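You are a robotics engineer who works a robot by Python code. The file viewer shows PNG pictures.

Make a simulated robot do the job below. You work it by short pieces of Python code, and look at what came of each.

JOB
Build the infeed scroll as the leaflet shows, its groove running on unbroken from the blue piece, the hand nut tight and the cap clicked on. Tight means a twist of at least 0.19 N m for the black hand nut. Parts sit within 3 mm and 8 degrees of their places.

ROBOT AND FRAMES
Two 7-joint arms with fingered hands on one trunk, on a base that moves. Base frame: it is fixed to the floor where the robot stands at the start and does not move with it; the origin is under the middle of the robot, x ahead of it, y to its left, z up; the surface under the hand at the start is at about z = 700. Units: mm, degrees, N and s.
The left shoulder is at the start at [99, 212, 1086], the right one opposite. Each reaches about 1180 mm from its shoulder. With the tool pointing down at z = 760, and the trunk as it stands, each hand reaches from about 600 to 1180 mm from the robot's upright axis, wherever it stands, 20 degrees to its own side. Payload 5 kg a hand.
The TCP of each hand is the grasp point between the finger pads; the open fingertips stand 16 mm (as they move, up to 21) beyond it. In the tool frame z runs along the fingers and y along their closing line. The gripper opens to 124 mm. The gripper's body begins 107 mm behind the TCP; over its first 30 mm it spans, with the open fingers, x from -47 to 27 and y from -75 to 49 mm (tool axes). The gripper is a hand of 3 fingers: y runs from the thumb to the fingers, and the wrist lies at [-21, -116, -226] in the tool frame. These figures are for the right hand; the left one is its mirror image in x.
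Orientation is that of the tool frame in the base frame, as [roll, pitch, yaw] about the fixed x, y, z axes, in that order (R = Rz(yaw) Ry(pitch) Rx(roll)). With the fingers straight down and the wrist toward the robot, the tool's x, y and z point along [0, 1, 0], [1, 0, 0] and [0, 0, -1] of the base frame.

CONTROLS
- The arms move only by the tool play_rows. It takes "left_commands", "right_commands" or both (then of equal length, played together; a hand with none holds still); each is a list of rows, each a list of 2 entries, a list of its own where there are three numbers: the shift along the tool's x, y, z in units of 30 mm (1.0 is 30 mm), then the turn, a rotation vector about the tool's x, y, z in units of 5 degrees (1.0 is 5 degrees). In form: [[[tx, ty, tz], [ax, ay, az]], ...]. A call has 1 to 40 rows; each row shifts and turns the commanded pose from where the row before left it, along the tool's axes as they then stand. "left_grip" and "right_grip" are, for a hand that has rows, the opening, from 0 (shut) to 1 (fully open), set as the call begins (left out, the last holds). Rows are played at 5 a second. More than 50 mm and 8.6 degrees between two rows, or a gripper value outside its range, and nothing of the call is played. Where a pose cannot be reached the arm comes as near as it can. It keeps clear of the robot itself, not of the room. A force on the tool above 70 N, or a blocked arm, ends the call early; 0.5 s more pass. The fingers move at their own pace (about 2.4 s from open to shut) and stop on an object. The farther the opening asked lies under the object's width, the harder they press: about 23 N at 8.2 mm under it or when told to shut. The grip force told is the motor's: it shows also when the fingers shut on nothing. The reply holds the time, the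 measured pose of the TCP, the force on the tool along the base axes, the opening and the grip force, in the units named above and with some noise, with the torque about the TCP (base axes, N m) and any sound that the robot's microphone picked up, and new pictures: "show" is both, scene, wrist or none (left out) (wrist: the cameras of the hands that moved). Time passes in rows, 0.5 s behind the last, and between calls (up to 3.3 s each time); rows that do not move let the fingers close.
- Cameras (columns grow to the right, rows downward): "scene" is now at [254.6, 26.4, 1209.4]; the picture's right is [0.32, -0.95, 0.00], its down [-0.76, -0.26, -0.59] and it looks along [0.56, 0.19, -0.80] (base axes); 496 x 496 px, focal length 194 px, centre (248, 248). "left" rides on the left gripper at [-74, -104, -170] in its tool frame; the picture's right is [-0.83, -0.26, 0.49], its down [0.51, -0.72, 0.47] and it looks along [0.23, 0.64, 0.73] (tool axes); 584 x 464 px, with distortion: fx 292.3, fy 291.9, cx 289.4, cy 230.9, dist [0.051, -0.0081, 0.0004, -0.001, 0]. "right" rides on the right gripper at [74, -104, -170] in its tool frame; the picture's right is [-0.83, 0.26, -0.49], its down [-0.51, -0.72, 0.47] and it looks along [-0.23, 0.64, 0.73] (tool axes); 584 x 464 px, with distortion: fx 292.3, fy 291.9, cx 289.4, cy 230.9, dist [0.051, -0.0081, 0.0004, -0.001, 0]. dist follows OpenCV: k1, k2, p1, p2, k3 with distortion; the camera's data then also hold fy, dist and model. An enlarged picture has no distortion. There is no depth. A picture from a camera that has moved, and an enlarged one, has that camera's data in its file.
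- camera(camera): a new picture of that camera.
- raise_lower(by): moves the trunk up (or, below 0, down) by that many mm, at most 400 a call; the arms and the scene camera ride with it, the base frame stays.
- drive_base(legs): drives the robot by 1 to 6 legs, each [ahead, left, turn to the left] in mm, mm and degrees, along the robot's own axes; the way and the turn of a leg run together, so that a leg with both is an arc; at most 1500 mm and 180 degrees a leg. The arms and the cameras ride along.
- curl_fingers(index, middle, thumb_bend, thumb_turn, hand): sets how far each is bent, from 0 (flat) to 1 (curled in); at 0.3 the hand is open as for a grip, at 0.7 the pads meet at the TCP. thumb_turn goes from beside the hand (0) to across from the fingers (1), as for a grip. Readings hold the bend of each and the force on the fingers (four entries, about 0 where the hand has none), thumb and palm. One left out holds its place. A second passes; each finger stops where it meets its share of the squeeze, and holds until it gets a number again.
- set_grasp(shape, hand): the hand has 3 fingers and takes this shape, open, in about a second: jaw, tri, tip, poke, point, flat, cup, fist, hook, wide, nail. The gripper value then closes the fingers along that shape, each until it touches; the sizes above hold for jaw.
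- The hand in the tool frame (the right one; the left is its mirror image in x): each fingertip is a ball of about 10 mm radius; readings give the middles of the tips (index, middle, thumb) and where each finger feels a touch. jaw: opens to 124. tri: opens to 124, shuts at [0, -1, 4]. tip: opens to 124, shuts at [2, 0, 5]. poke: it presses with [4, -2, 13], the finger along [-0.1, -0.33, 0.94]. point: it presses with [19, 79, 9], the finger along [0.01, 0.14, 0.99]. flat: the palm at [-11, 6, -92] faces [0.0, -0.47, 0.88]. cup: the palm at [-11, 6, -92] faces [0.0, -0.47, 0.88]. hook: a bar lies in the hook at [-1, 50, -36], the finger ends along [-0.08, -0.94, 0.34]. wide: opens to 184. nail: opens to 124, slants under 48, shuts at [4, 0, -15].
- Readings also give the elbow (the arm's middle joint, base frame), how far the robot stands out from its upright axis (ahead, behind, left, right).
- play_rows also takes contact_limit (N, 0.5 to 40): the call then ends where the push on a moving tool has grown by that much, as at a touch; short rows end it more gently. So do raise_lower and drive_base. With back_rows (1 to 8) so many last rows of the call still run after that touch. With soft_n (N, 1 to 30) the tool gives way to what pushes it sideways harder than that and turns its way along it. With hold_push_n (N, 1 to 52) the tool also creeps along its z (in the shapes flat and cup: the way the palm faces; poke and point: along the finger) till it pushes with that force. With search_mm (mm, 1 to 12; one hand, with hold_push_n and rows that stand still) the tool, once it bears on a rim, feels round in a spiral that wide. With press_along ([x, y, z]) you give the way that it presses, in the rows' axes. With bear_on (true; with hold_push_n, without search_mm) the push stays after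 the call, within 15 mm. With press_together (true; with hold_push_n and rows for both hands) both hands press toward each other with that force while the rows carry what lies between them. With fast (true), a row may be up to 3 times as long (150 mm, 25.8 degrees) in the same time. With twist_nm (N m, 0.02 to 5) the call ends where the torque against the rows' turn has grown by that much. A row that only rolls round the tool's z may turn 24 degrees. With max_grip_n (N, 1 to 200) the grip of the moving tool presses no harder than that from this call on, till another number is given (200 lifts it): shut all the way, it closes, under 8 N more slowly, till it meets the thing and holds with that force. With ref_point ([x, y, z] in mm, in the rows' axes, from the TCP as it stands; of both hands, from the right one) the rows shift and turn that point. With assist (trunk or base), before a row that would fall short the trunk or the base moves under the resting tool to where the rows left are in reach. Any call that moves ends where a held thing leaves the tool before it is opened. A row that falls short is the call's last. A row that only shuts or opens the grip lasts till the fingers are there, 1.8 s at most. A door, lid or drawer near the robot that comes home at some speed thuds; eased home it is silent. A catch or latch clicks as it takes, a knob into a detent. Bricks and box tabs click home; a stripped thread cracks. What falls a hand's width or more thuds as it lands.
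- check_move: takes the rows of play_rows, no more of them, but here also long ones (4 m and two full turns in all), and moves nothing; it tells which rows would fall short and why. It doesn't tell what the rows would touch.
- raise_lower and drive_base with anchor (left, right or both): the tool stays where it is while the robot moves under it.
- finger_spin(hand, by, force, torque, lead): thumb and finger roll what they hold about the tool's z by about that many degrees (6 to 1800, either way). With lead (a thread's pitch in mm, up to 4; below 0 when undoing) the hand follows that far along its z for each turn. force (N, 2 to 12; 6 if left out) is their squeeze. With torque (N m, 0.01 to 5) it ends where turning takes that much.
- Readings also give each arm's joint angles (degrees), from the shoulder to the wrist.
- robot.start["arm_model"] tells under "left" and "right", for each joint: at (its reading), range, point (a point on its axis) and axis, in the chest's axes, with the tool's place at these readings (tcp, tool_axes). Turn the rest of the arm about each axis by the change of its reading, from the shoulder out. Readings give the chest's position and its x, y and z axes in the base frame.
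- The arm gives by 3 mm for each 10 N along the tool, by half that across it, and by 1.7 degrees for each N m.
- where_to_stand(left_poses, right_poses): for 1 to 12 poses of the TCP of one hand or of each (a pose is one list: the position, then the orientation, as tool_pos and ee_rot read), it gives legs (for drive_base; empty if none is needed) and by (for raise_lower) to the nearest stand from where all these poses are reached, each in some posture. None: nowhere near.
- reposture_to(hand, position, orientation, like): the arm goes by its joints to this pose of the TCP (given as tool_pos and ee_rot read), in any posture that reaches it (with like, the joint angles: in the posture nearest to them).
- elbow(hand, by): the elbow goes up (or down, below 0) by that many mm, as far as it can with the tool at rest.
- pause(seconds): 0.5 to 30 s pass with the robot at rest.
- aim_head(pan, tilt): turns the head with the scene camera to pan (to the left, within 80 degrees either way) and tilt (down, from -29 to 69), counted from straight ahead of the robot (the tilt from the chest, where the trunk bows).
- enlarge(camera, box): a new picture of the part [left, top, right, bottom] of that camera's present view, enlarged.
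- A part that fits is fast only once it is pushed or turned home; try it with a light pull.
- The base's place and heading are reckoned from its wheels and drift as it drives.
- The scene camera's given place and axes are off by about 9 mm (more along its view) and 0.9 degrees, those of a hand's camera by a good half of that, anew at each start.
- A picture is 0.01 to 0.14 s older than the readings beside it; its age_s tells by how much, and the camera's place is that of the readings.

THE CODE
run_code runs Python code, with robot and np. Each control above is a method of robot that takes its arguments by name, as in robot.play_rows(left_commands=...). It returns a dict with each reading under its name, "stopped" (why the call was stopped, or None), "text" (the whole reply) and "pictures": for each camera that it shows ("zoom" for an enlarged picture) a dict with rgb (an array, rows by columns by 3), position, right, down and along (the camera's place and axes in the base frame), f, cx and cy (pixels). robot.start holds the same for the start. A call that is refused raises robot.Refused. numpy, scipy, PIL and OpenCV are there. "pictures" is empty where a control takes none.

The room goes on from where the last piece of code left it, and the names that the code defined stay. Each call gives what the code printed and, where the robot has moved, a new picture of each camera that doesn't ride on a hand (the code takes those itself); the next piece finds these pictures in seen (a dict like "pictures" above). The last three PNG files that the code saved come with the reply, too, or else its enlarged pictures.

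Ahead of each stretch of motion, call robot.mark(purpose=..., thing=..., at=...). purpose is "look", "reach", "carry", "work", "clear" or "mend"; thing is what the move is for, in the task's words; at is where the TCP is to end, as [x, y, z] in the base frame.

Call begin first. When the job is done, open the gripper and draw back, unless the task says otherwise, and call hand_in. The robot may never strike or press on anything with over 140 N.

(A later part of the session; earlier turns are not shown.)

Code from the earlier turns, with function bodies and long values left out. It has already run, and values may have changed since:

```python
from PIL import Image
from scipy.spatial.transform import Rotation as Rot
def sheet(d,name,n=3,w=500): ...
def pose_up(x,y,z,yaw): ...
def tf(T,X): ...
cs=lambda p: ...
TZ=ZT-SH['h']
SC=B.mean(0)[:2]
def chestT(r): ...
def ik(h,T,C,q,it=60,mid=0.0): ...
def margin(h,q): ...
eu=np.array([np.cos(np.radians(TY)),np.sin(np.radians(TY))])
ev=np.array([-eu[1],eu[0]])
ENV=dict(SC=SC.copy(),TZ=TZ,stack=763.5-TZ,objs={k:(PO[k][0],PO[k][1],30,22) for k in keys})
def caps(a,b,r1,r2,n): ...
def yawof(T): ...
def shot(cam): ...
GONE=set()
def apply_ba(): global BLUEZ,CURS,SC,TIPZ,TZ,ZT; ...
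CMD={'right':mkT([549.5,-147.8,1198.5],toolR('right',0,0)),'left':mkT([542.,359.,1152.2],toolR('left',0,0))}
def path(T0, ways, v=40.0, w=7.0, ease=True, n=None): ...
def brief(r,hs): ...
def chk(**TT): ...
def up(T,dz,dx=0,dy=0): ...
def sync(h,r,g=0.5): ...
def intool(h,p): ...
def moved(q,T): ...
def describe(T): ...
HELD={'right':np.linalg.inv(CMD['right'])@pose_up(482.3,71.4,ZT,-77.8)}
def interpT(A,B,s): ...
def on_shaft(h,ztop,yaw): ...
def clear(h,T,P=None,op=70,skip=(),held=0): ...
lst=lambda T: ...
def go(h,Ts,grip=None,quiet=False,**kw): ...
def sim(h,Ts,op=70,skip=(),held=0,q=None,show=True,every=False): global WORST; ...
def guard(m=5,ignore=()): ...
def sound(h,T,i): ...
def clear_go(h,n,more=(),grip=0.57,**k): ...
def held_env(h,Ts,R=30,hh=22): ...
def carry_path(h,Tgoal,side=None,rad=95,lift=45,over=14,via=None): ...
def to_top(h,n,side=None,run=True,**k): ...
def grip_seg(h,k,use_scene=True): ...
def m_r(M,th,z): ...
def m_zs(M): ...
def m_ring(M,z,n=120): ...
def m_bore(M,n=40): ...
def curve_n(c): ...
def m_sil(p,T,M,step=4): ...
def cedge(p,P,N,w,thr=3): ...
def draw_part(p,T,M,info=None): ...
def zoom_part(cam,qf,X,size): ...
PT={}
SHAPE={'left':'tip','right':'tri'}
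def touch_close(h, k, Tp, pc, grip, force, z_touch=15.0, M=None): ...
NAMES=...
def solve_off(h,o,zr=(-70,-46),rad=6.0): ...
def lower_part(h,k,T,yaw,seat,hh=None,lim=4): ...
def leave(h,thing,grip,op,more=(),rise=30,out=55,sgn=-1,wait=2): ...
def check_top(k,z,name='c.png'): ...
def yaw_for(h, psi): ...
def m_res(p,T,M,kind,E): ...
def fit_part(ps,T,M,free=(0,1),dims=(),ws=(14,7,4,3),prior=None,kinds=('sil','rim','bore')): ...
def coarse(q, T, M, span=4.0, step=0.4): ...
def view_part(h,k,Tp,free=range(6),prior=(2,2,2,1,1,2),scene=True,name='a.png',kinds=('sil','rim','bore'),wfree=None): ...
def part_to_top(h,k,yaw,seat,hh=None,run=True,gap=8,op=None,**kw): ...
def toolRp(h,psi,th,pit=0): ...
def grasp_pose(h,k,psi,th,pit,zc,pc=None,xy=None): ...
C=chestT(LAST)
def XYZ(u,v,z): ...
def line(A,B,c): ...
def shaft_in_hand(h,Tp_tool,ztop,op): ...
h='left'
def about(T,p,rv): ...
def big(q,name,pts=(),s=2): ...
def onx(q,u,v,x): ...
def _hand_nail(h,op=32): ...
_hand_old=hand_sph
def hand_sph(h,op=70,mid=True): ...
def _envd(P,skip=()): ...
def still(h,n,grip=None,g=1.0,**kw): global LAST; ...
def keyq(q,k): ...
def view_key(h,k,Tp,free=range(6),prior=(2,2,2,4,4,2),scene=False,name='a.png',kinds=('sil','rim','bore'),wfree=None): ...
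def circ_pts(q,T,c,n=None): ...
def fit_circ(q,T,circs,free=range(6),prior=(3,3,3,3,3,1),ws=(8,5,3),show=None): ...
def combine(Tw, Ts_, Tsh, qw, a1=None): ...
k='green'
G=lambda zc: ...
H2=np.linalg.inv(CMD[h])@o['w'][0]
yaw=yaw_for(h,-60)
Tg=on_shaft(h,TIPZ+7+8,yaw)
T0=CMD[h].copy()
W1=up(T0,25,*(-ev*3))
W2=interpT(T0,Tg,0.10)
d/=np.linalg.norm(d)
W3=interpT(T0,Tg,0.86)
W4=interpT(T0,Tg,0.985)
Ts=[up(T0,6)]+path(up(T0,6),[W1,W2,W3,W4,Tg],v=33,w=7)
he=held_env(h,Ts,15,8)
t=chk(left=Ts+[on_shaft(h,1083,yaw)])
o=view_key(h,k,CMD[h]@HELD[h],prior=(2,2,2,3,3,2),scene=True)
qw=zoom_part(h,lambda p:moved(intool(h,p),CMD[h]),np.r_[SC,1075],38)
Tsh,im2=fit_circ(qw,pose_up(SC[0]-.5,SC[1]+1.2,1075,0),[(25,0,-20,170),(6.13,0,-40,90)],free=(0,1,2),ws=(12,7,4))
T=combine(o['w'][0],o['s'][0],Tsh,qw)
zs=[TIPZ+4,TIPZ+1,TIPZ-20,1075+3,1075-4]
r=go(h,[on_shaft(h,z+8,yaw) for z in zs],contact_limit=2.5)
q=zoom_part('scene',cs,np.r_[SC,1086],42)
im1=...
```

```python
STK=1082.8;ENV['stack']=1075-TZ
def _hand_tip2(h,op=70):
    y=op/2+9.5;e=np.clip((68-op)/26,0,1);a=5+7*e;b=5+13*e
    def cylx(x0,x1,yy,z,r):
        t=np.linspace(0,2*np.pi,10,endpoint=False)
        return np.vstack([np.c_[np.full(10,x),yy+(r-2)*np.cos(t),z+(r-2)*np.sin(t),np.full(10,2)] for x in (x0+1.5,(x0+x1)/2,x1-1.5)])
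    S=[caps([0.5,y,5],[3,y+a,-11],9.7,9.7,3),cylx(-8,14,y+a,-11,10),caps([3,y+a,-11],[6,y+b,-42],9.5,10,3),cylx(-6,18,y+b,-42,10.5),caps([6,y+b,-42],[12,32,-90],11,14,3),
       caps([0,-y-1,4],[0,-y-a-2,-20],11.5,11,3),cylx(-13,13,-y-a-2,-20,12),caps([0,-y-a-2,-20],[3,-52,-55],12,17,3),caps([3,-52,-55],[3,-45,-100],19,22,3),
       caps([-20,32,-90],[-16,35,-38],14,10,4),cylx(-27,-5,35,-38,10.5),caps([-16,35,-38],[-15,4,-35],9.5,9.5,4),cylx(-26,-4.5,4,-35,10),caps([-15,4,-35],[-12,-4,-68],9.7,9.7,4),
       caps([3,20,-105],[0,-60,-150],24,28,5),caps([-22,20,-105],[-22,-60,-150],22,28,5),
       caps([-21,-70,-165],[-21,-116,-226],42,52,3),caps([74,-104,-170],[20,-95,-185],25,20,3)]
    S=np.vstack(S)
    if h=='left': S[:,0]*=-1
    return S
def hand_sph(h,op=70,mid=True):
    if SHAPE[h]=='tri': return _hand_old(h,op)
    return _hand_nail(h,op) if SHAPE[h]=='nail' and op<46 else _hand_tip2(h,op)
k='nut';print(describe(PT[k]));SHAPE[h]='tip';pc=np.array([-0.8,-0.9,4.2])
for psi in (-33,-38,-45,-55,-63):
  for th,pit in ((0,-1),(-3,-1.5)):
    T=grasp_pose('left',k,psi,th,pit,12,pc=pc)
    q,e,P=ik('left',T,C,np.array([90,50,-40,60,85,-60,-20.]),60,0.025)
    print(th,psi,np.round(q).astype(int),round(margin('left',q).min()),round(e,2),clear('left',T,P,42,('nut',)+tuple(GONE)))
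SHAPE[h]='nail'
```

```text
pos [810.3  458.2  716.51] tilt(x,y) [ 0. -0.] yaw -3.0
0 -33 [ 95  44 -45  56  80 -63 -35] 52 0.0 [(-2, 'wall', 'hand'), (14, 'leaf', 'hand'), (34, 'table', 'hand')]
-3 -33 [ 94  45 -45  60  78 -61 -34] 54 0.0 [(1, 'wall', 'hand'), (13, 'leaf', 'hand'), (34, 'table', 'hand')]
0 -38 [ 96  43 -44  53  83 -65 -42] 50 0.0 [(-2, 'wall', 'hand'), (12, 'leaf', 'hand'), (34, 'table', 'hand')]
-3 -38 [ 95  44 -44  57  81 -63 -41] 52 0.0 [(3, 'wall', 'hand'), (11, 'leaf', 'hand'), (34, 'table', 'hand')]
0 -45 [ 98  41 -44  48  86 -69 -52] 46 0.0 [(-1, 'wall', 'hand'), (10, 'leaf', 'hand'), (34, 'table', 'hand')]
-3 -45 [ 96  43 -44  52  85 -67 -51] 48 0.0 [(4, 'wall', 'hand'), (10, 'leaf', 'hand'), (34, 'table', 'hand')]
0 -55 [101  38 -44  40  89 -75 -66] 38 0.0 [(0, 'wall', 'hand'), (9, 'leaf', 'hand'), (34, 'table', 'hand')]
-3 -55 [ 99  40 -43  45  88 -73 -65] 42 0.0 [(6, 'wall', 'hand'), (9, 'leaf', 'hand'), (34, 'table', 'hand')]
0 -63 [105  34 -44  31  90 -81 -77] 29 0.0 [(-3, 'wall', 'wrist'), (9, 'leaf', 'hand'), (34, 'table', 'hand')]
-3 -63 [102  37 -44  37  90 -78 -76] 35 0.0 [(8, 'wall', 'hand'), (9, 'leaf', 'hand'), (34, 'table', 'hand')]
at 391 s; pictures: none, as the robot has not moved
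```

```python
T0=CMD[h].copy();x=T0[:3,0][:2]/np.linalg.norm(T0[:3,0][:2])
Tg=grasp_pose(h,k,-37,-5,-1.5,12,pc=pc);pre=up(Tg,30,*(-eu*4))
Tm=interpT(T0,Tg,.25);Tm[:3,3]=[610,365,1050]
Ts=[T0]*2+path(T0,[up(T0,9,*(x*4)),up(T0,17,*(x*58)),Tm],v=34);sim(h,Ts,op=34);print(WORST)
SHAPE[h]='tip';W0=interpT(Tm,pre,.5);W0[:3,3]=XYZ(265,125,215);W=interpT(Tm,pre,.95);W[:3,3]=pre[:3,3]+np.r_[-eu*22+ev*12,55];Ts2=path(Tm,[W0,W,pre],v=38)
sim(h,[Tm],op=124);sim(h,Ts2[:6],op=110);sim(h,Ts2[5:9],op=70);sim(h,Ts2[8:],op=44);sim(h,[pre,Tg],op=43,skip=('nut',));SHAPE[h]='nail'
t=chk(left=Ts+Ts2+[Tg]);print(len(Ts2))
```

```text
left 9 rows; margin 23 q [107  60 -40  94  98 -88 -22] [(-2, ('stack', 'tip'), 0), (-1, ('shaft', 'hand'), 0), (8, ('shaft', 'tip'), 2), (99, ('table', 'tip'), 0)]
[(-2, ('stack', 'tip'), 0), (-1, ('shaft', 'hand'), 0), (8, ('shaft', 'tip'), 2), (99, ('table', 'tip'), 0)]
left 1 rows; margin 22 q [102  57 -31  94  94 -93 -22] [(99, ('table', 'tip'), 0), (113, ('stack', 'hand'), 0), (121, ('shaft', 'hand'), 0)]
left 6 rows; margin 23 q [ 98  55 -38  77  86 -79 -34] [(25, ('leaf', 'tip'), 5), (91, ('wall', 'hand'), 5), (99, ('table', 'tip'), 0), (121, ('stack', 'hand'), 0), (131, ('shaft', 'hand'), 0)]
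left 4 rows; margin 33 q [ 93  48 -36  69  76 -71 -34] [(23, ('leaf', 'hand'), 3), (35, ('wall', 'hand'), 3), (38, ('leaf', 'tip'), 1), (79, ('nut', 'tip'), 3), (99, ('table', 'tip'), 0)]
left 4 rows; margin 42 q [ 92  43 -36  62  73 -67 -38] [(8, ('wall', 'hand'), 3), (11, ('leaf', 'hand'), 3), (17, ('nut', 'tip'), 3)]
left 2 rows; margin 48 q [ 90  42 -35  60  72 -65 -40] [(4, ('wall', 'hand'), 1), (11, ('leaf', 'hand'), 0), (34, ('table', 'hand'), 1)]
every row is in reach
left fingertips at the last pose, as now bent (base frame): [[823.0, 442.0, 731.0], [811.0, 468.0, 786.0], [790.0, 469.0, 732.0]]
12
at 391 s; pictures: scene
```

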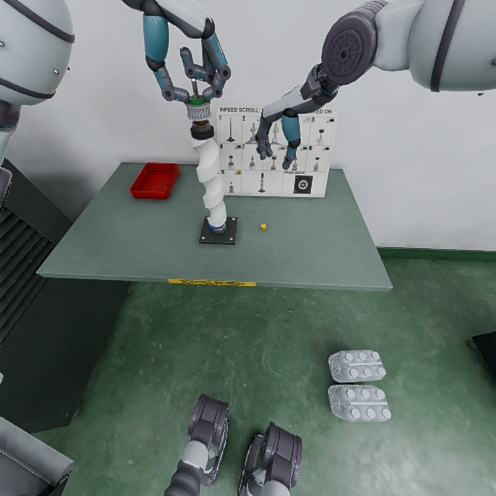

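```python
robot.mark(purpose='clear',thing=NAMES['green'],at=lst(Tm))
r=go(h,Ts[1:],34/124,max_grip_n=200);assert not r['stopped'];sync(h,r,0.6)
ENV['stack']=STK-TZ
robot.mark(purpose='reach',thing=NAMES[k],at=lst(Tg))
r=robot.set_grasp(shape='tip',hand=h);LAST=r;SHAPE[h]='tip'
Ts2=path(CMD[h],[W0,W,pre],v=36);r=go(h,Ts2,43/124);sync(h,r,0.5)
o=view_part(h,k,PT[k],free=(0,1,5),prior=None,scene=False)
q=zoom_part('scene',cs,np.r_[SC,1080],45)
Tq,im1=fit_circ(q,pose_up(SC[0],SC[1],1083,0),[(15,0,-100,100),(15,-8,-80,80),(25,-8,-80,80)],prior=(.5,.5,3,3,3,1),ws=(8,5,3));sheet({'s':im1},'b.png',1,700)
Image.fromarray(shot('left')['rgb']).resize((1168,928),Image.LANCZOS).save('c.png')
```

```text
t 394.0 stopped: None
left pos [610.4, 366.4, 1049.5] err [ 0.4  1.4 -0.5] [-0.53  0.25  0.1 ] F [0.0, -0.5, -0.3] M [0.03, 0.0, -0.01] open 34.3 grip 0.0
   tips [[-3.7, 27.0, -14.1], [12.5, -3.3, -56.7], [-2.1, -27.9, -17.3]] ff [0.0, 0.0, 0.0, 0.0, 0.0, 0.1] q [101.5, 56.0, -29.6, 93.9, 93.8, -93.5, -21.6] el [227.9, 597.5, 995.3]
  >> left joints allow a turn about the tool's z of: [140.0, -200.0]
t 398.0 stopped: None
left pos [807.9, 458.3, 746.6] err [ 0.54  1.38 -0.19] [-0.02  0.14 -0.19] F [-0.1, 0.0, 0.5] M [0.0, 0.0, 0.01] open 44.6 grip 0.0
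   tips [[-0.6, 30.8, 5.0], [13.1, -4.2, -56.2], [0.0, -32.9, 2.5]] ff [0.1, 0.1, 0.0, 0.1, 0.0, 0.0] q [92.3, 43.5, -36.7, 61.3, 73.6, -66.8, -38.2] el [274.4, 523.4, 905.5]
  >> left joints allow a turn about the tool's z of: [50.0, -170.0]
w pos [809.23 458.96 716.51] tilt(x,y) [0. 0.] yaw -3.9 shift [-1.07  0.76  0.  ] [('sil', 99, 149), ('rim', 33, 52), ('bore', 40, 40)]
pos [ 495.88  264.65 1082.8 ] tilt(x,y) [-0.28  0.05] yaw 0.0 [(47, 48, -0.03), (40, 40, 0.04), (31, 32, -0.0)]
at 398 s; pictures: scene, a.png, b.png, c.png
```

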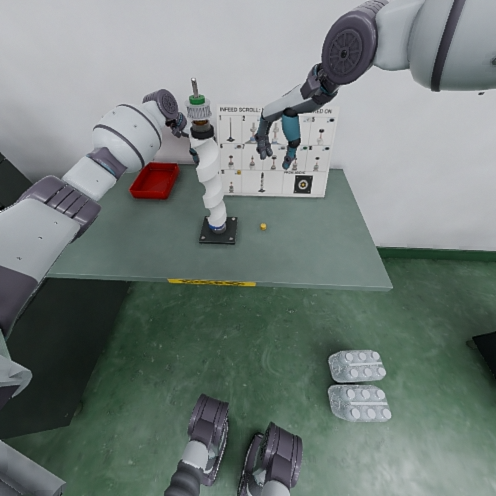

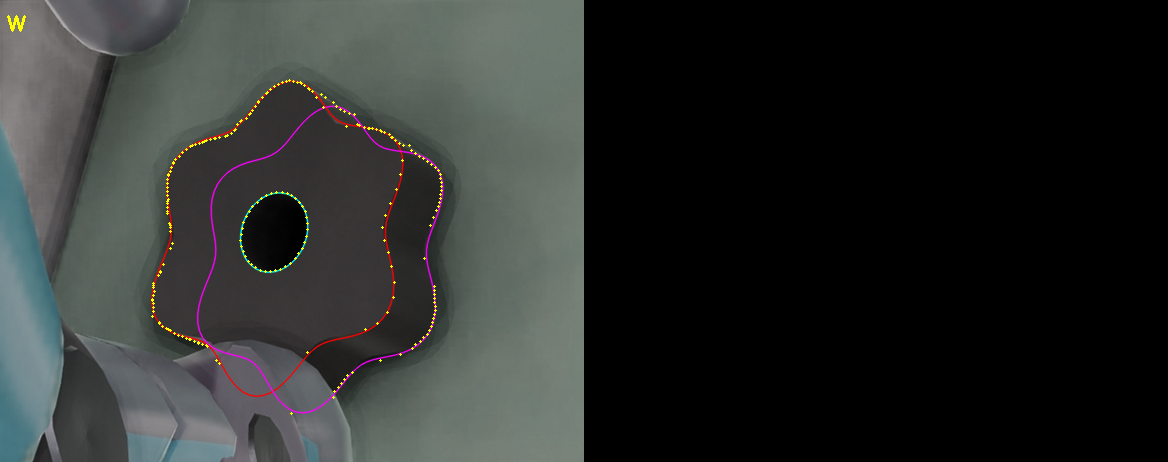

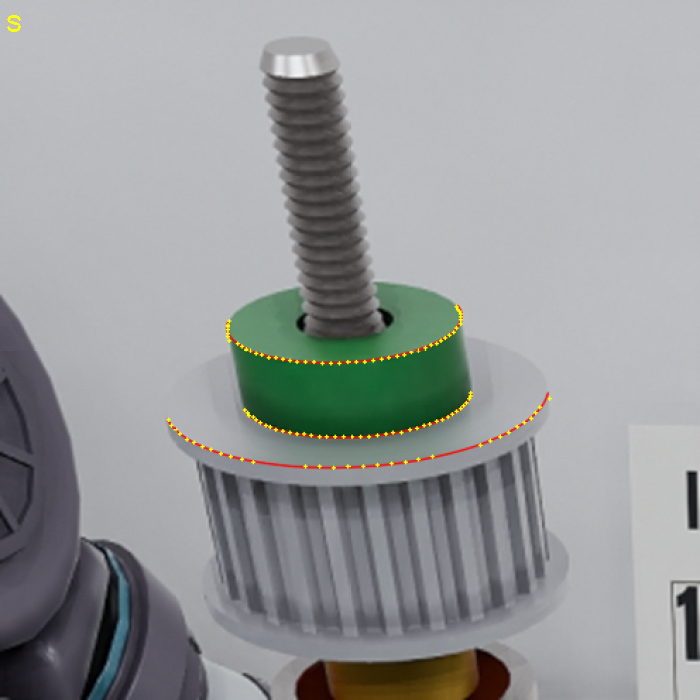

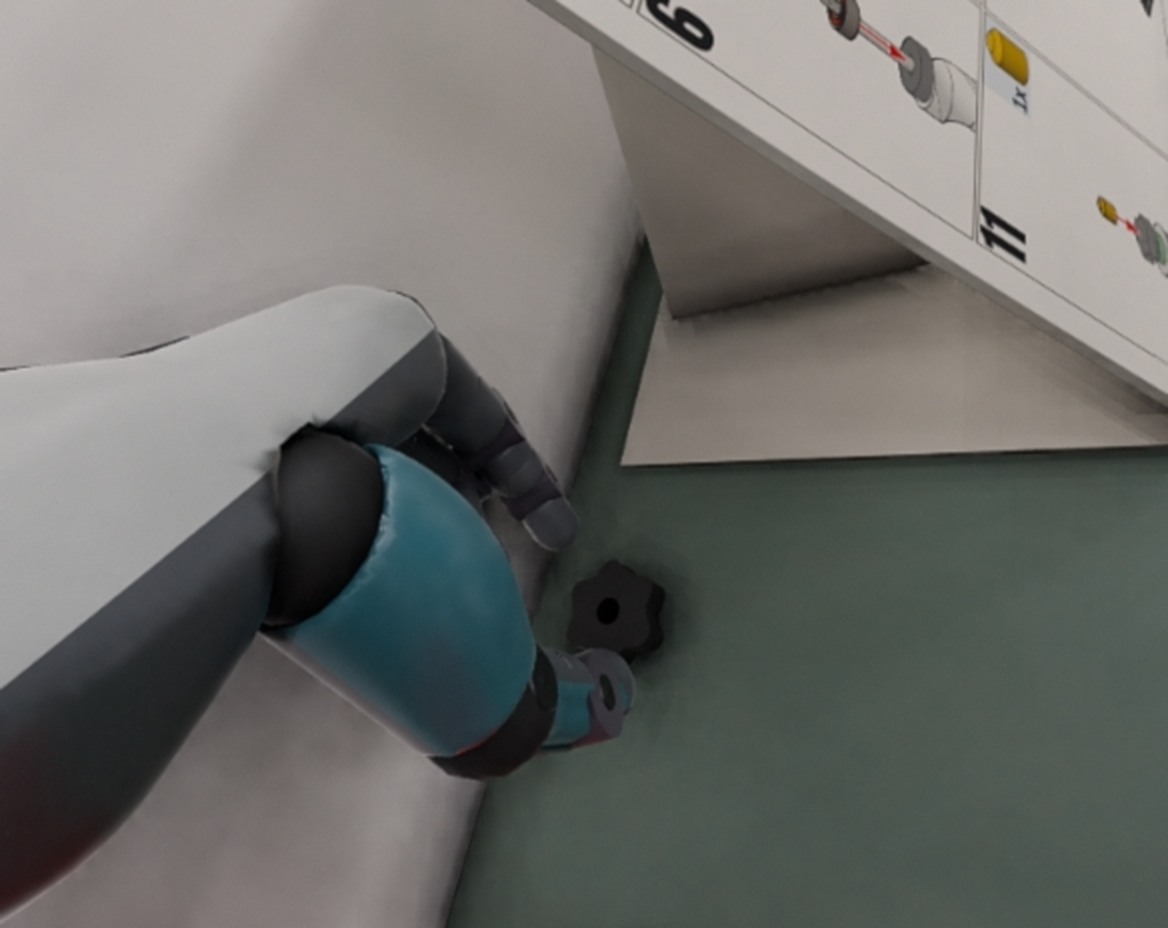

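```python
xy=o['w'][0][:2,3].copy();pc=np.array([-0.5,-1.2,4.0])
G=lambda zc:grasp_pose(h,k,-35.5,-5,-1.2,zc,pc=pc,xy=xy)
sim(h,[G(26),G(12)],op=44,skip=('nut',));guard(3)
r=go(h,[G(27),G(15),G(7)],contact_limit=2.5);print('touch at',tf(CMD[h],pc)[2]-TZ)
r=go(h,[up(CMD[h],0.3)]*4,0,max_grip_n=11)
if r['left_grip_force']<8.5: r=robot.pause(seconds=0.6);LAST=r;brief(r,[h])
print(r.get('left_touch'))
o=view_part(h,k,o['w'][0],prior=(2,2,1.5,3,3,5),scene=False);print(np.round(np.linalg.inv(CMD[h])@o['w'][0],2))
```

```text
left 2 rows; margin 50 q [ 91  43 -37  61  73 -64 -37] [(4, ('wall', 'hand'), 0), (11, ('leaf', 'hand'), 0), (33, ('table', 'hand'), 1)]
t 400.1 stopped: stopped in row 3 (left hand): the force on the tool changed by as much as was asked; the commanded pose now lies on the row's line, as far along as the tool got
left pos [811.5, 460.0, 716.6] err [1.27 1.57 5.04] [ 0.34  0.13 -0.17] F [0.1, -0.9, 0.1] M [0.01, 0.02, -0.02] open 44.6 grip 0.1
   tips [[-0.6, 30.8, 5.0], [13.1, -4.2, -56.2], [-0.2, -32.9, 2.7]] ff [0.0, 0.1, 0.0, 0.1, 0.3, 0.1] q [91.4, 43.0, -38.0, 60.0, 72.8, -64.0, -37.5] el [274.4, 521.0, 898.6]
  >> left joints allow a turn about the tool's z of: [40.0, -160.0]
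  >> stopped in row 3 (left hand): the force on the tool changed by as much as was asked; the commanded pose now lies on the row's line, as far along as the tool got
touch at 12.03795367363989
t 401.7 stopped: None
left pos [811.1, 459.9, 716.7] err [ 0.87  1.47 -0.2 ] [ 0.36 -0.01 -0.18] F [0.5, 0.0, 0.3] M [0.0, -0.03, -0.02] open 37.5 grip 11.3
   tips [[-1.9, 27.8, 5.3], [12.7, -4.9, -68.2], [-0.1, -27.8, 3.4]] ff [9.8, 0.0, 0.1, 0.1, 9.6, 0.0] q [91.3, 43.1, -37.9, 60.1, 72.8, -64.0, -37.5] el [273.2, 522.7, 897.7]
  >> left joints allow a turn about the tool's z of: [40.0, -160.0]
[[-0.2, 20.4, 5.1], None, [-2.9, -19.8, 3.2]]
w pos [808.63 459.08 715.59] tilt(x,y) [0.51 0.61] yaw -0.8 shift [-0.61  0.12 -0.92] [('sil', 129, 159), ('rim', 42, 57), ('bore', 40, 40)]
[[ 0.57  0.82  0.1  -0.52]
 [ 0.82 -0.57  0.02 -1.71]
 [ 0.08  0.07 -0.99  1.24]
 [ 0.    0.    0.    1.  ]]
at 402 s; pictures: scene, a.png
```

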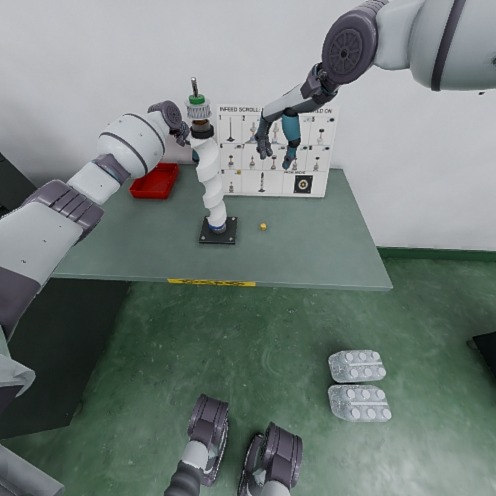

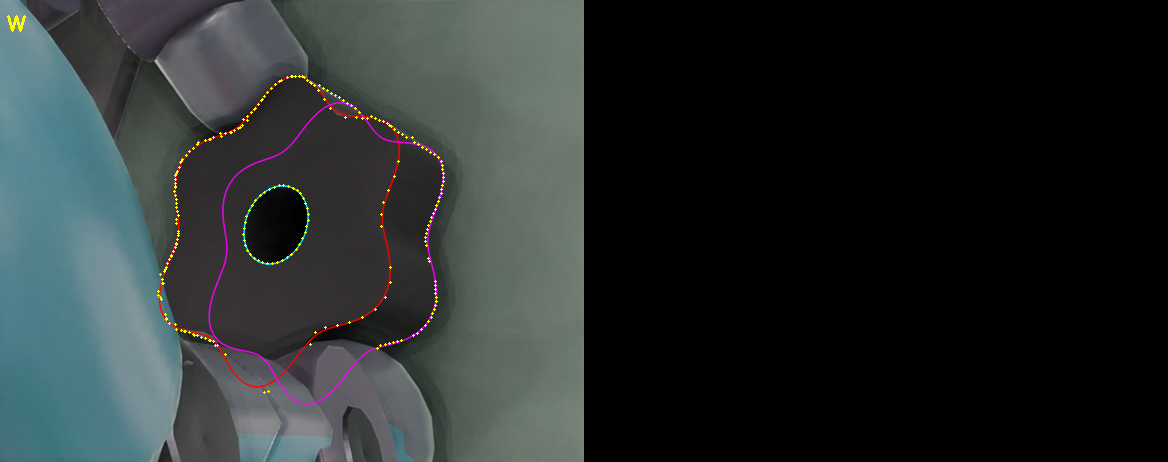

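```python
Tp=o['w'][0].copy();Tp[:3,:3]=Rot.from_euler('z',yawof(Tp),degrees=True).as_matrix();HELD[h]=np.linalg.inv(CMD[h])@Tp;GONE.add(k)
C=chestT(LAST);q=np.array([107,55,-30,109,102,-98,-6.])
for ztop in (1133,1122,1099):
  out=[]
  for rng in (range(-60,91,20),range(-60,-201,-20)):
    q=np.array([107,55,-30,109,102,-98,-6.])
    for psi in rng:
        T=on_shaft(h,ztop,yaw_for(h,psi));q,e,P=ik(h,T,C,q,40,0.025);out.append((psi,round(margin(h,q).min()),round(e,2)))
  print(ztop,sorted(set(out)))
print([ (j['range']) for j in robot.start['arm_model']['left']['joints']] if 'joints' in robot.start['arm_model']['left'] else robot.start['arm_model']['left'])
```

```text
1133 [(-200, 0, np.float64(0.41)), (-180, 0, np.float64(0.18)), (-160, 0, np.float64(0.0)), (-140, 0, np.float64(0.0)), (-120, 3, np.float64(0.0)), (-100, 11, np.float64(0.0)), (-80, 17, np.float64(0.0)), (-60, 19, np.float64(0.0)), (-40, 21, np.float64(0.0)), (-20, 17, np.float64(0.0)), (0, 9, np.float64(0.0)), (20, 2, np.float64(0.0)), (40, 0, np.float64(0.0)), (60, 0, np.float64(0.03)), (80, 0, np.float64(0.15))]
1122 [(-200, 0, np.float64(0.16)), (-180, 0, np.float64(0.1)), (-160, 0, np.float64(0.0)), (-140, 1, np.float64(0.0)), (-120, 4, np.float64(0.0)), (-100, 12, np.float64(0.0)), (-80, 18, np.float64(0.0)), (-60, 20, np.float64(0.0)), (-40, 21, np.float64(0.0)), (-20, 17, np.float64(0.0)), (0, 9, np.float64(0.0)), (20, 2, np.float64(0.0)), (40, 0, np.float64(0.0)), (60, 0, np.float64(0.01)), (80, 0, np.float64(0.13))]
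1099 [(-200, 0, np.float64(0.09)), (-180, 0, np.float64(0.0)), (-160, 0, np.float64(0.0)), (-140, 1, np.float64(0.0)), (-120, 5, np.float64(0.0)), (-100, 13, np.float64(0.0)), (-80, 19, np.float64(0.0)), (-60, 22, np.float64(0.0)), (-40, 23, np.float64(0.0)), (-20, 19, np.float64(0.0)), (0, 10, np.float64(0.0)), (20, 2, np.float64(0.0)), (40, 0, np.float64(0.0)), (60, 0, np.float64(0.0)), (80, 0, np.float64(0.08))]
{'at': [108.39, 53.36, -23.81, 111.73, 66.88, -115.17, 35.17], 'range': [[-66.0, 170.0], [-23.0, 147.0], [-147.0, 147.0], [2.0, 144.0], [-164.0, 164.0], [-115.0, 115.0], [-172.0, 172.0]], 'point': [[20.0, 127.9, 0.0], [20.0, 211.7, 0.0], [101.3, 326.9, 27.0], [291.6, 586.9, 124.9], [283.6, 536.9, 261.6], [225.9, 380.5, 511.4], [278.5, 380.5, 495.4]], 'axis': [[0.0, -1.0, 0.0], [-0.3154, 0.0, 0.949], [-0.5664, -0.8024, -0.1883], [0.8239, -0.546, -0.1515], [0.1922, 0.5209, -0.8317], [-0.1668, -0.8179, -0.5507], [-0.957, -0.0001, 0.29]], 'slides': [False, False, False, False, False, False, False], 'tcp': [452.4, 359.1, 397.6], 'tool_axes': [[-0.0003, 1.0, -0.0006], [0.8076, 0.0006, 0.5898], [0.5898, -0.0003, -0.8076]]}
at 402 s; pictures: none, as the robot has not moved
```

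```python
yaw=yaw_for(h,-45)
Tg=on_shaft(h,TIPZ+7+16,yaw);T0=CMD[h].copy()
pre=[up(T0,4),up(T0,12,*(-eu*1.5))]
W1=up(T0,45,*(-eu*14+ev*8));W2=interpT(T0,Tg,0.3);W2[:3,3]=XYZ(255,118,200)
d=W2[:2,3]-Tg[:2,3];d/=np.linalg.norm(d)
W3=interpT(T0,Tg,0.86);W3[:3,3]=Tg[:3,3]+np.r_[d*100,6];W4=interpT(T0,Tg,0.985);W4[:3,3]=Tg[:3,3]+np.r_[d*26,12]
Ts=pre+path(pre[-1],[W1,W2,W3,W4,Tg],v=37,w=7)
q=sim(h,Ts,op=38);guard(3);he=held_env(h,Ts,21,16);assert he[0][0]>=6
t=chk(left=Ts+[on_shaft(h,1099,yaw)]);assert t.startswith('every')
robot.mark(purpose='carry',thing=NAMES[k],at=lst(on_shaft(h,TIPZ+14,yaw)))
r=go(h,Ts);print(r.get('left_touch'));assert not r['stopped']
o=view_part(h,k,CMD[h]@HELD[h],prior=(2,2,2,3,3,3),scene=True)
qw=zoom_part(h,lambda p:moved(intool(h,p),CMD[h]),np.r_[SC,1080],38);big(qw,'b.png',[np.r_[SC,1082.8]])
big(o['s'][2],'c.png')
```

```text
left 20 rows; margin 21 q [118  62 -42 116  95 -91   7] [(4, ('wall', 'hand'), 0), (13, ('leaf', 'hand'), 0), (17, ('shaft', 'tip'), 19), (36, ('stack', 'tip'), 19), (38, ('table', 'hand'), 0)]
held part: [(13, 'shaft', 19), (30, 'wall', 0), (34, 'stack', 19), (51, 'leaf', 1)]
every row is in reach
left fingertips at the last pose, as now bent (base frame): [[515.0, 242.0, 1094.0], [496.0, 270.0, 1168.0], [477.0, 282.0, 1095.0]]
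t 406.2 stopped: None
left pos [496.1, 261.2, 1133.2] err [-0.69 -2.28 -1.35] [ 0.14 -0.28  0.49] F [-0.3, -1.4, 0.2] M [0.01, -0.01, 0.01] open 37.3 grip 10.5
   tips [[-1.9, 27.8, 5.3], [12.3, -2.9, -68.8], [-0.9, -27.8, 3.3]] ff [9.0, 0.0, 0.1, 0.0, 9.2, 0.0] q [109.5, 55.8, -29.2, 116.8, 89.9, -99.3, 8.4] el [239.8, 596.0, 1032.7]
  >> left joints allow a turn about the tool's z of: [130.0, -100.0]
[[0.7, 21.2, 4.7], None, [-3.3, -19.6, 2.9]]
w pos [ 496.1   264.31 1132.87] tilt(x,y) [0.95 0.44] yaw -9.2 shift [ 0.79 -0.07 -0.37] [('sil', 153, 167), ('rim', 35, 44), ('bore', 40, 40)]
s pos [ 495.46  261.22 1131.44] tilt(x,y) [0.06 0.09] yaw -8.8 shift [ 0.15 -3.15 -1.8 ] [('sil', 162, 180), ('rim', 62, 65), ('bore', 40, 40)]
at 406 s; pictures: scene, a.png, b.png, c.png
```

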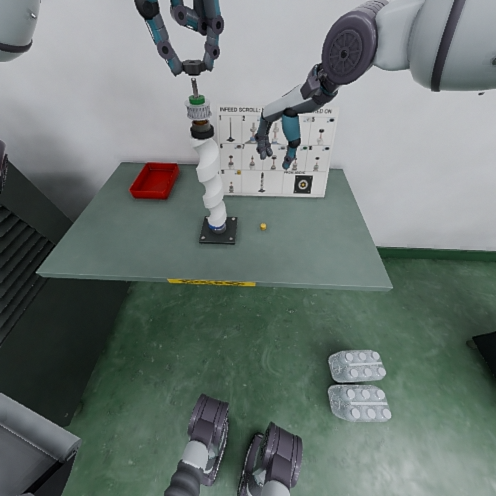

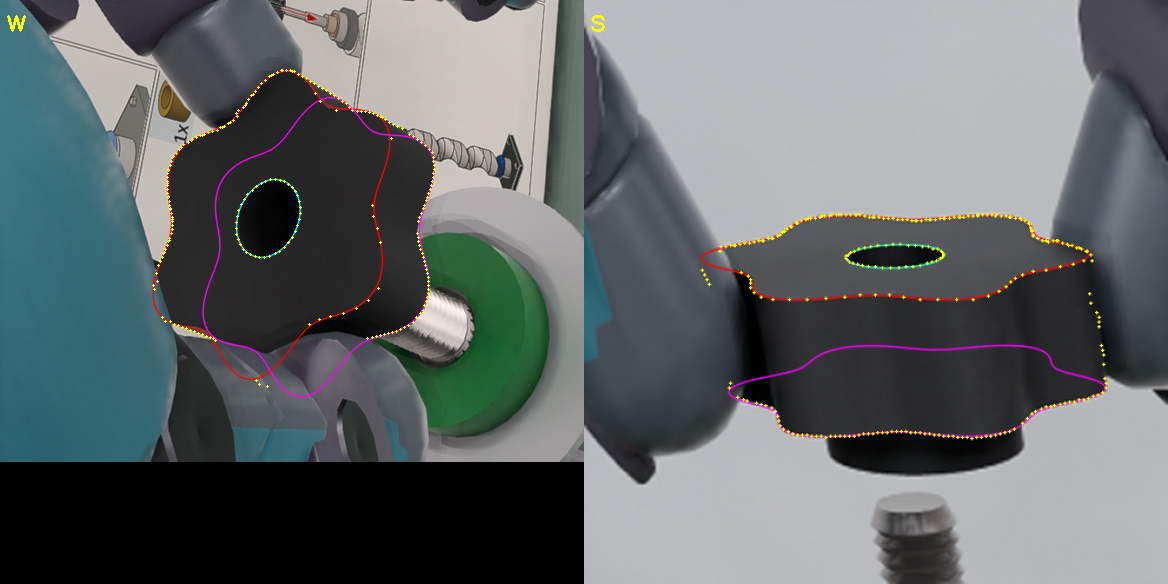

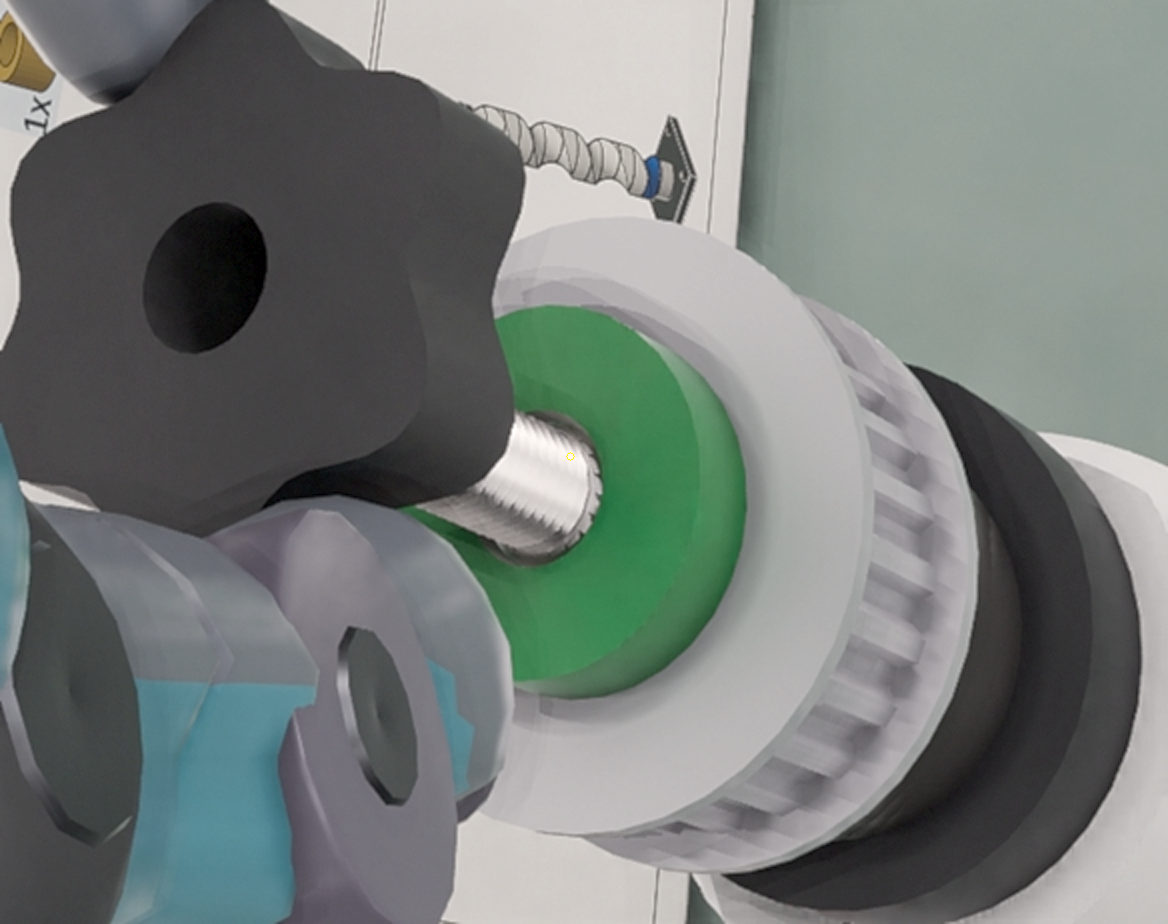

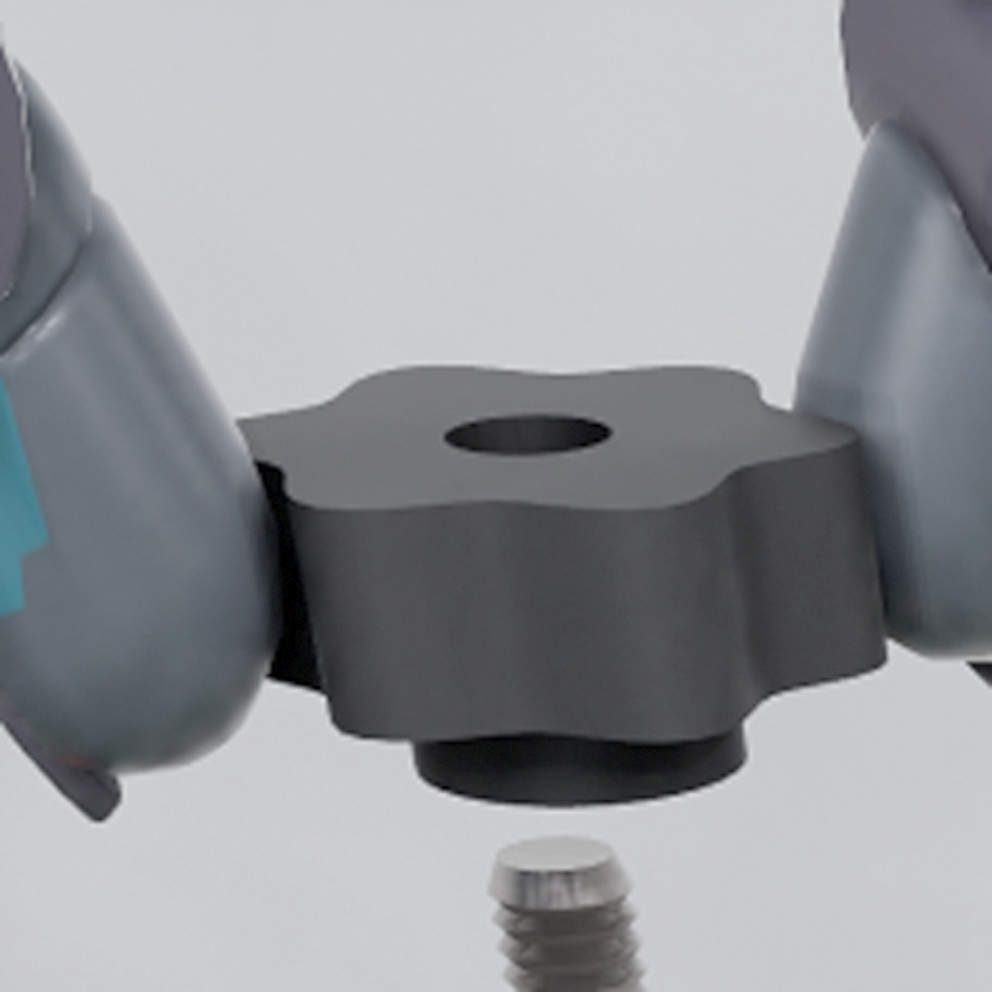

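```python
Tsh,im2=fit_circ(qw,pose_up(SC[0]+.6,SC[1]+3.2,1082.8,0),[(25,-8,-15,165),(15,0,0,150),(15,-8,10,80),(25,-30,20,75)],free=(0,1,2),ws=(12,7,4))
T=combine(o['w'][0],o['s'][0],Tsh,qw);sheet({'w':im2},'a.png',1,700)
Th,im1=fit_circ(o['s'][2],o['s'][0],[(10.5,-16,-80,80),(5.3,0,-180,180)],free=(0,1,2),prior=(.3,.3,.3,1,1,1),ws=(6,4));sheet({'w':im2,'s':im1},'a.png',2,700)
```

```text
pos [ 496.6   267.86 1084.29] tilt(x,y) [0. 0.] yaw 0.0 [(26, 33, -0.0), (32, 32, 0.03), (17, 17, -0.03), (7, 13, -0.2)]
wrist alone [-0.5  -3.55] scene alone [ 0.2  -3.24] a1 0.10 lateral s -2.88 w -3.58 -> [-0.33 -3.56]
used pos [ 494.98  260.81 1131.55] tilt(x,y) [0.51 0.27] yaw -9.0
pos [ 495.23  261.2  1131.46] tilt(x,y) [0.06 0.09] yaw -8.8 [(36, 40, -0.08), (90, 90, 0.04)]
at 406 s; pictures: a.png
```

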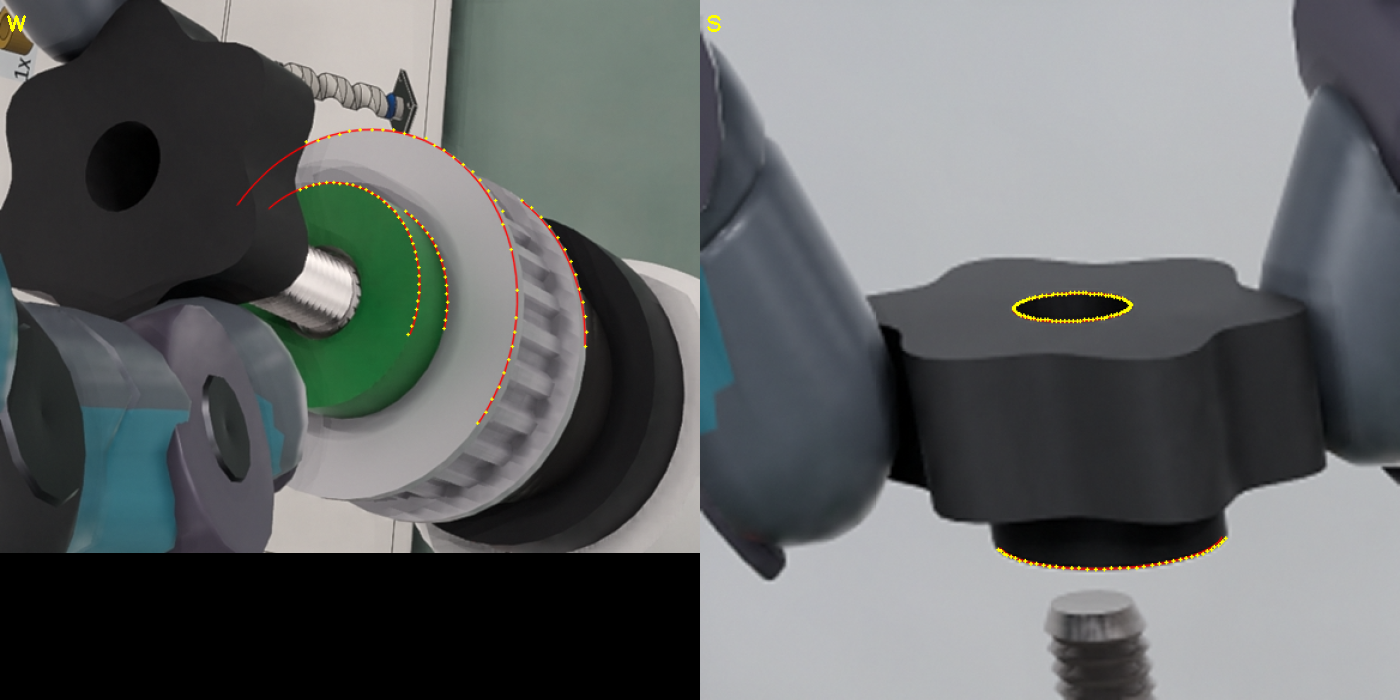

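```python
T[:3,:3]=interpT(o['w'][0],o['s'][0],.8)[:3,:3];HELD[h]=np.linalg.inv(CMD[h])@T;yaw=yawof(T)
T1=on_shaft(h,TIPZ+2.2+16,yaw);r=go(h,[interpT(CMD[h],T1,.6),T1])
o=view_part(h,k,CMD[h]@HELD[h],prior=(2,2,2,3,3,3),scene=True)
qw=zoom_part(h,lambda p:moved(intool(h,p),CMD[h]),np.r_[SC,1080],38)
dsh=o['w'][0][:3,3]-o['s'][0][:3,3]
Tsh,im2=fit_circ(qw,pose_up(SC[0]+dsh[0],SC[1]+dsh[1],1082.8+dsh[2],0),[(25,-8,-15,150),(15,0,0,140),(15,-8,10,80)],free=(0,1,2),ws=(12,7,4))
T=combine(o['w'][0],o['s'][0],Tsh,qw);sheet({'w':im2},'b.png',1,700)
```

```text
t 407.1 stopped: None
left pos [496.0, 263.8, 1129.6] err [-1.11 -3.23 -1.87] [-0.09  0.03  0.49] F [-0.1, 0.1, -1.1] M [0.0, 0.03, -0.01] open 37.3 grip 11.8
   tips [[-1.9, 27.8, 5.3], [12.3, -2.9, -68.8], [-0.9, -27.8, 3.3]] ff [8.9, 0.0, 0.1, 0.0, 9.0, 0.0] q [109.0, 56.2, -29.0, 116.7, 90.0, -99.0, 7.9] el [236.4, 598.8, 1032.3]
  >> left joints allow a turn about the tool's z of: [130.0, -100.0]
w pos [ 496.59  267.86 1129.55] tilt(x,y) [0.5  0.29] yaw -9.2 shift [1.28 3.49 1.11] [('sil', 145, 161), ('rim', 37, 49), ('bore', 40, 40)]
s pos [ 495.57  264.91 1129.21] tilt(x,y) [0.19 0.17] yaw -8.8 shift [0.26 0.54 0.76] [('sil', 175, 192), ('rim', 65, 67), ('bore', 40, 40)]
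pos [ 496.4   267.5  1083.42] tilt(x,y) [0. 0.] yaw 0.0 [(26, 33, -0.02), (34, 34, 0.01), (17, 17, 0.01)]
wrist alone [0.19 0.36] scene alone [0.34 0.41] a1 0.15 lateral s 0.17 w 0.37 -> [0.25 0.36]
used pos [ 495.56  264.73 1129.22] tilt(x,y) [0.34 0.23] yaw -9.0
at 407 s; pictures: scene, a.png, b.png
```

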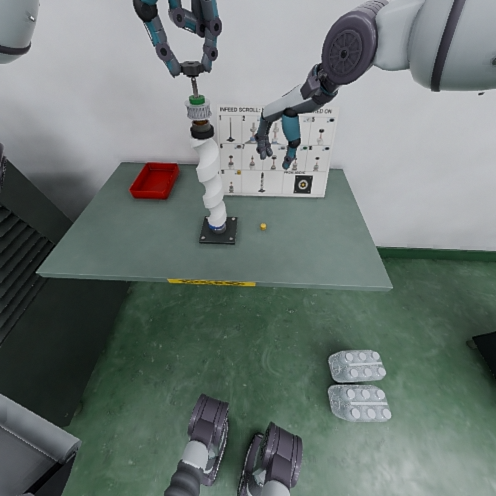

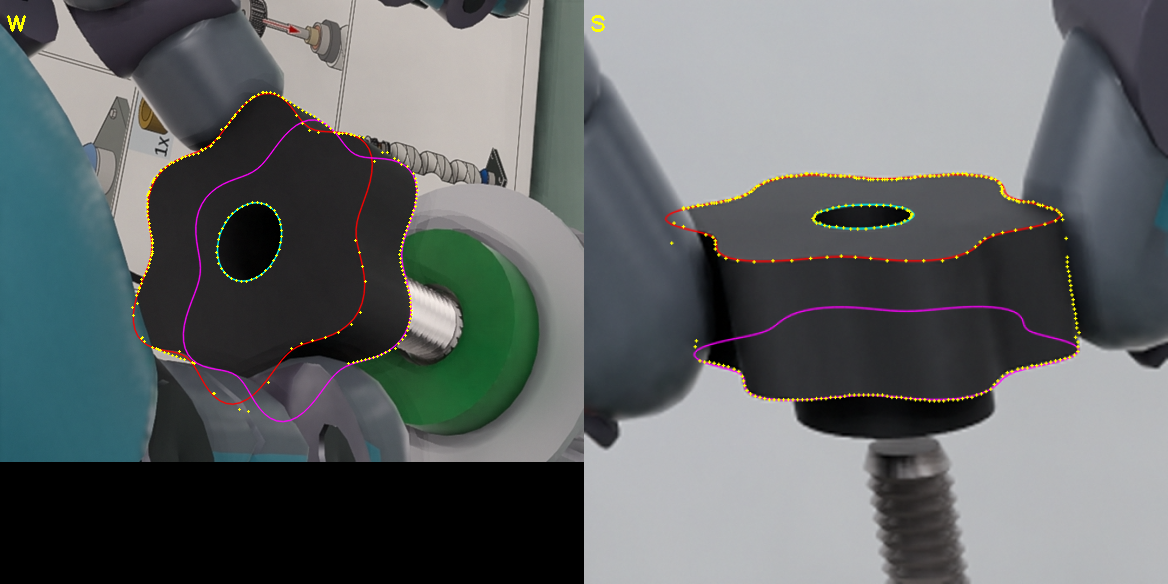

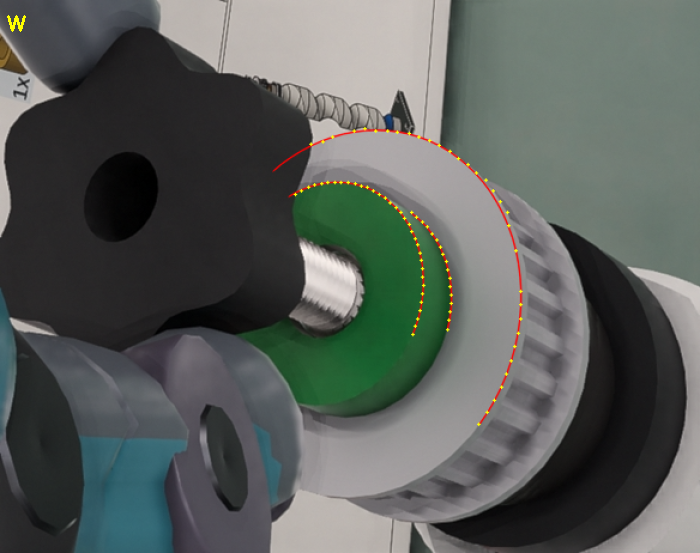

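```python
T[:3,:3]=interpT(o['w'][0],o['s'][0],.8)[:3,:3];T[:2,3]-=[.05,.1];HELD[h]=np.linalg.inv(CMD[h])@T;yaw=yawof(T)
zs=np.r_[np.arange(TIPZ+1,TIPZ-8,-2.),np.arange(TIPZ-11,1083,-4.)]
r=go(h,[on_shaft(h,z+16,yaw) for z in zs],contact_limit=3)
print('bottom at',(CMD[h]@HELD[h])[2,3]-16,r.get('left_touch'),[ (k_,r[k_]) for k_ in r if 'sound' in k_ or 'hear' in k_])
o=view_part(h,k,CMD[h]@HELD[h],prior=(2,2,2,3,3,3),scene=True);big(o['s'][2],'b.png')
```

```text
t 409.7 stopped: stopped in row 10 (left hand): the force on the tool changed by as much as was asked; the commanded pose now lies on the row's line, as far along as the tool got
left pos [496.6, 264.5, 1107.7] err [-0.3  -2.27  6.2 ] [ 0.35 -0.07  0.31] F [0.5, 0.3, 1.5] M [-0.05, -0.02, -0.03] open 37.5 grip 11.1
   tips [[-1.9, 27.8, 5.3], [12.3, -2.9, -68.8], [-0.1, -28.1, 2.9]] ff [9.5, 0.1, 0.1, 0.1, 9.3, 0.1] q [106.1, 57.4, -28.8, 118.7, 88.7, -97.1, 7.5] el [225.2, 603.9, 1019.6]
  >> left joints allow a turn about the tool's z of: [140.0, -110.0]
  >> stopped in row 10 (left hand): the force on the tool changed by as much as was asked; the commanded pose now lies on the row's line, as far along as the tool got
bottom at 1089.4433481447431 [[1.6, 21.8, 4.5], None, [-3.0, -19.7, 2.9]] []
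w pos [ 496.38  267.64 1106.12] tilt(x,y) [0.03 0.77] yaw -8.9 shift [1.07 3.27 0.67] [('sil', 152, 169), ('rim', 38, 49), ('bore', 8, 25)]
s pos [ 495.59  264.64 1105.82] tilt(x,y) [-0.04  0.11] yaw -8.7 shift [0.27 0.26 0.37] [('sil', 148, 168), ('rim', 60, 63), ('bore', 18, 27)]
at 410 s; pictures: scene, a.png, b.png
```

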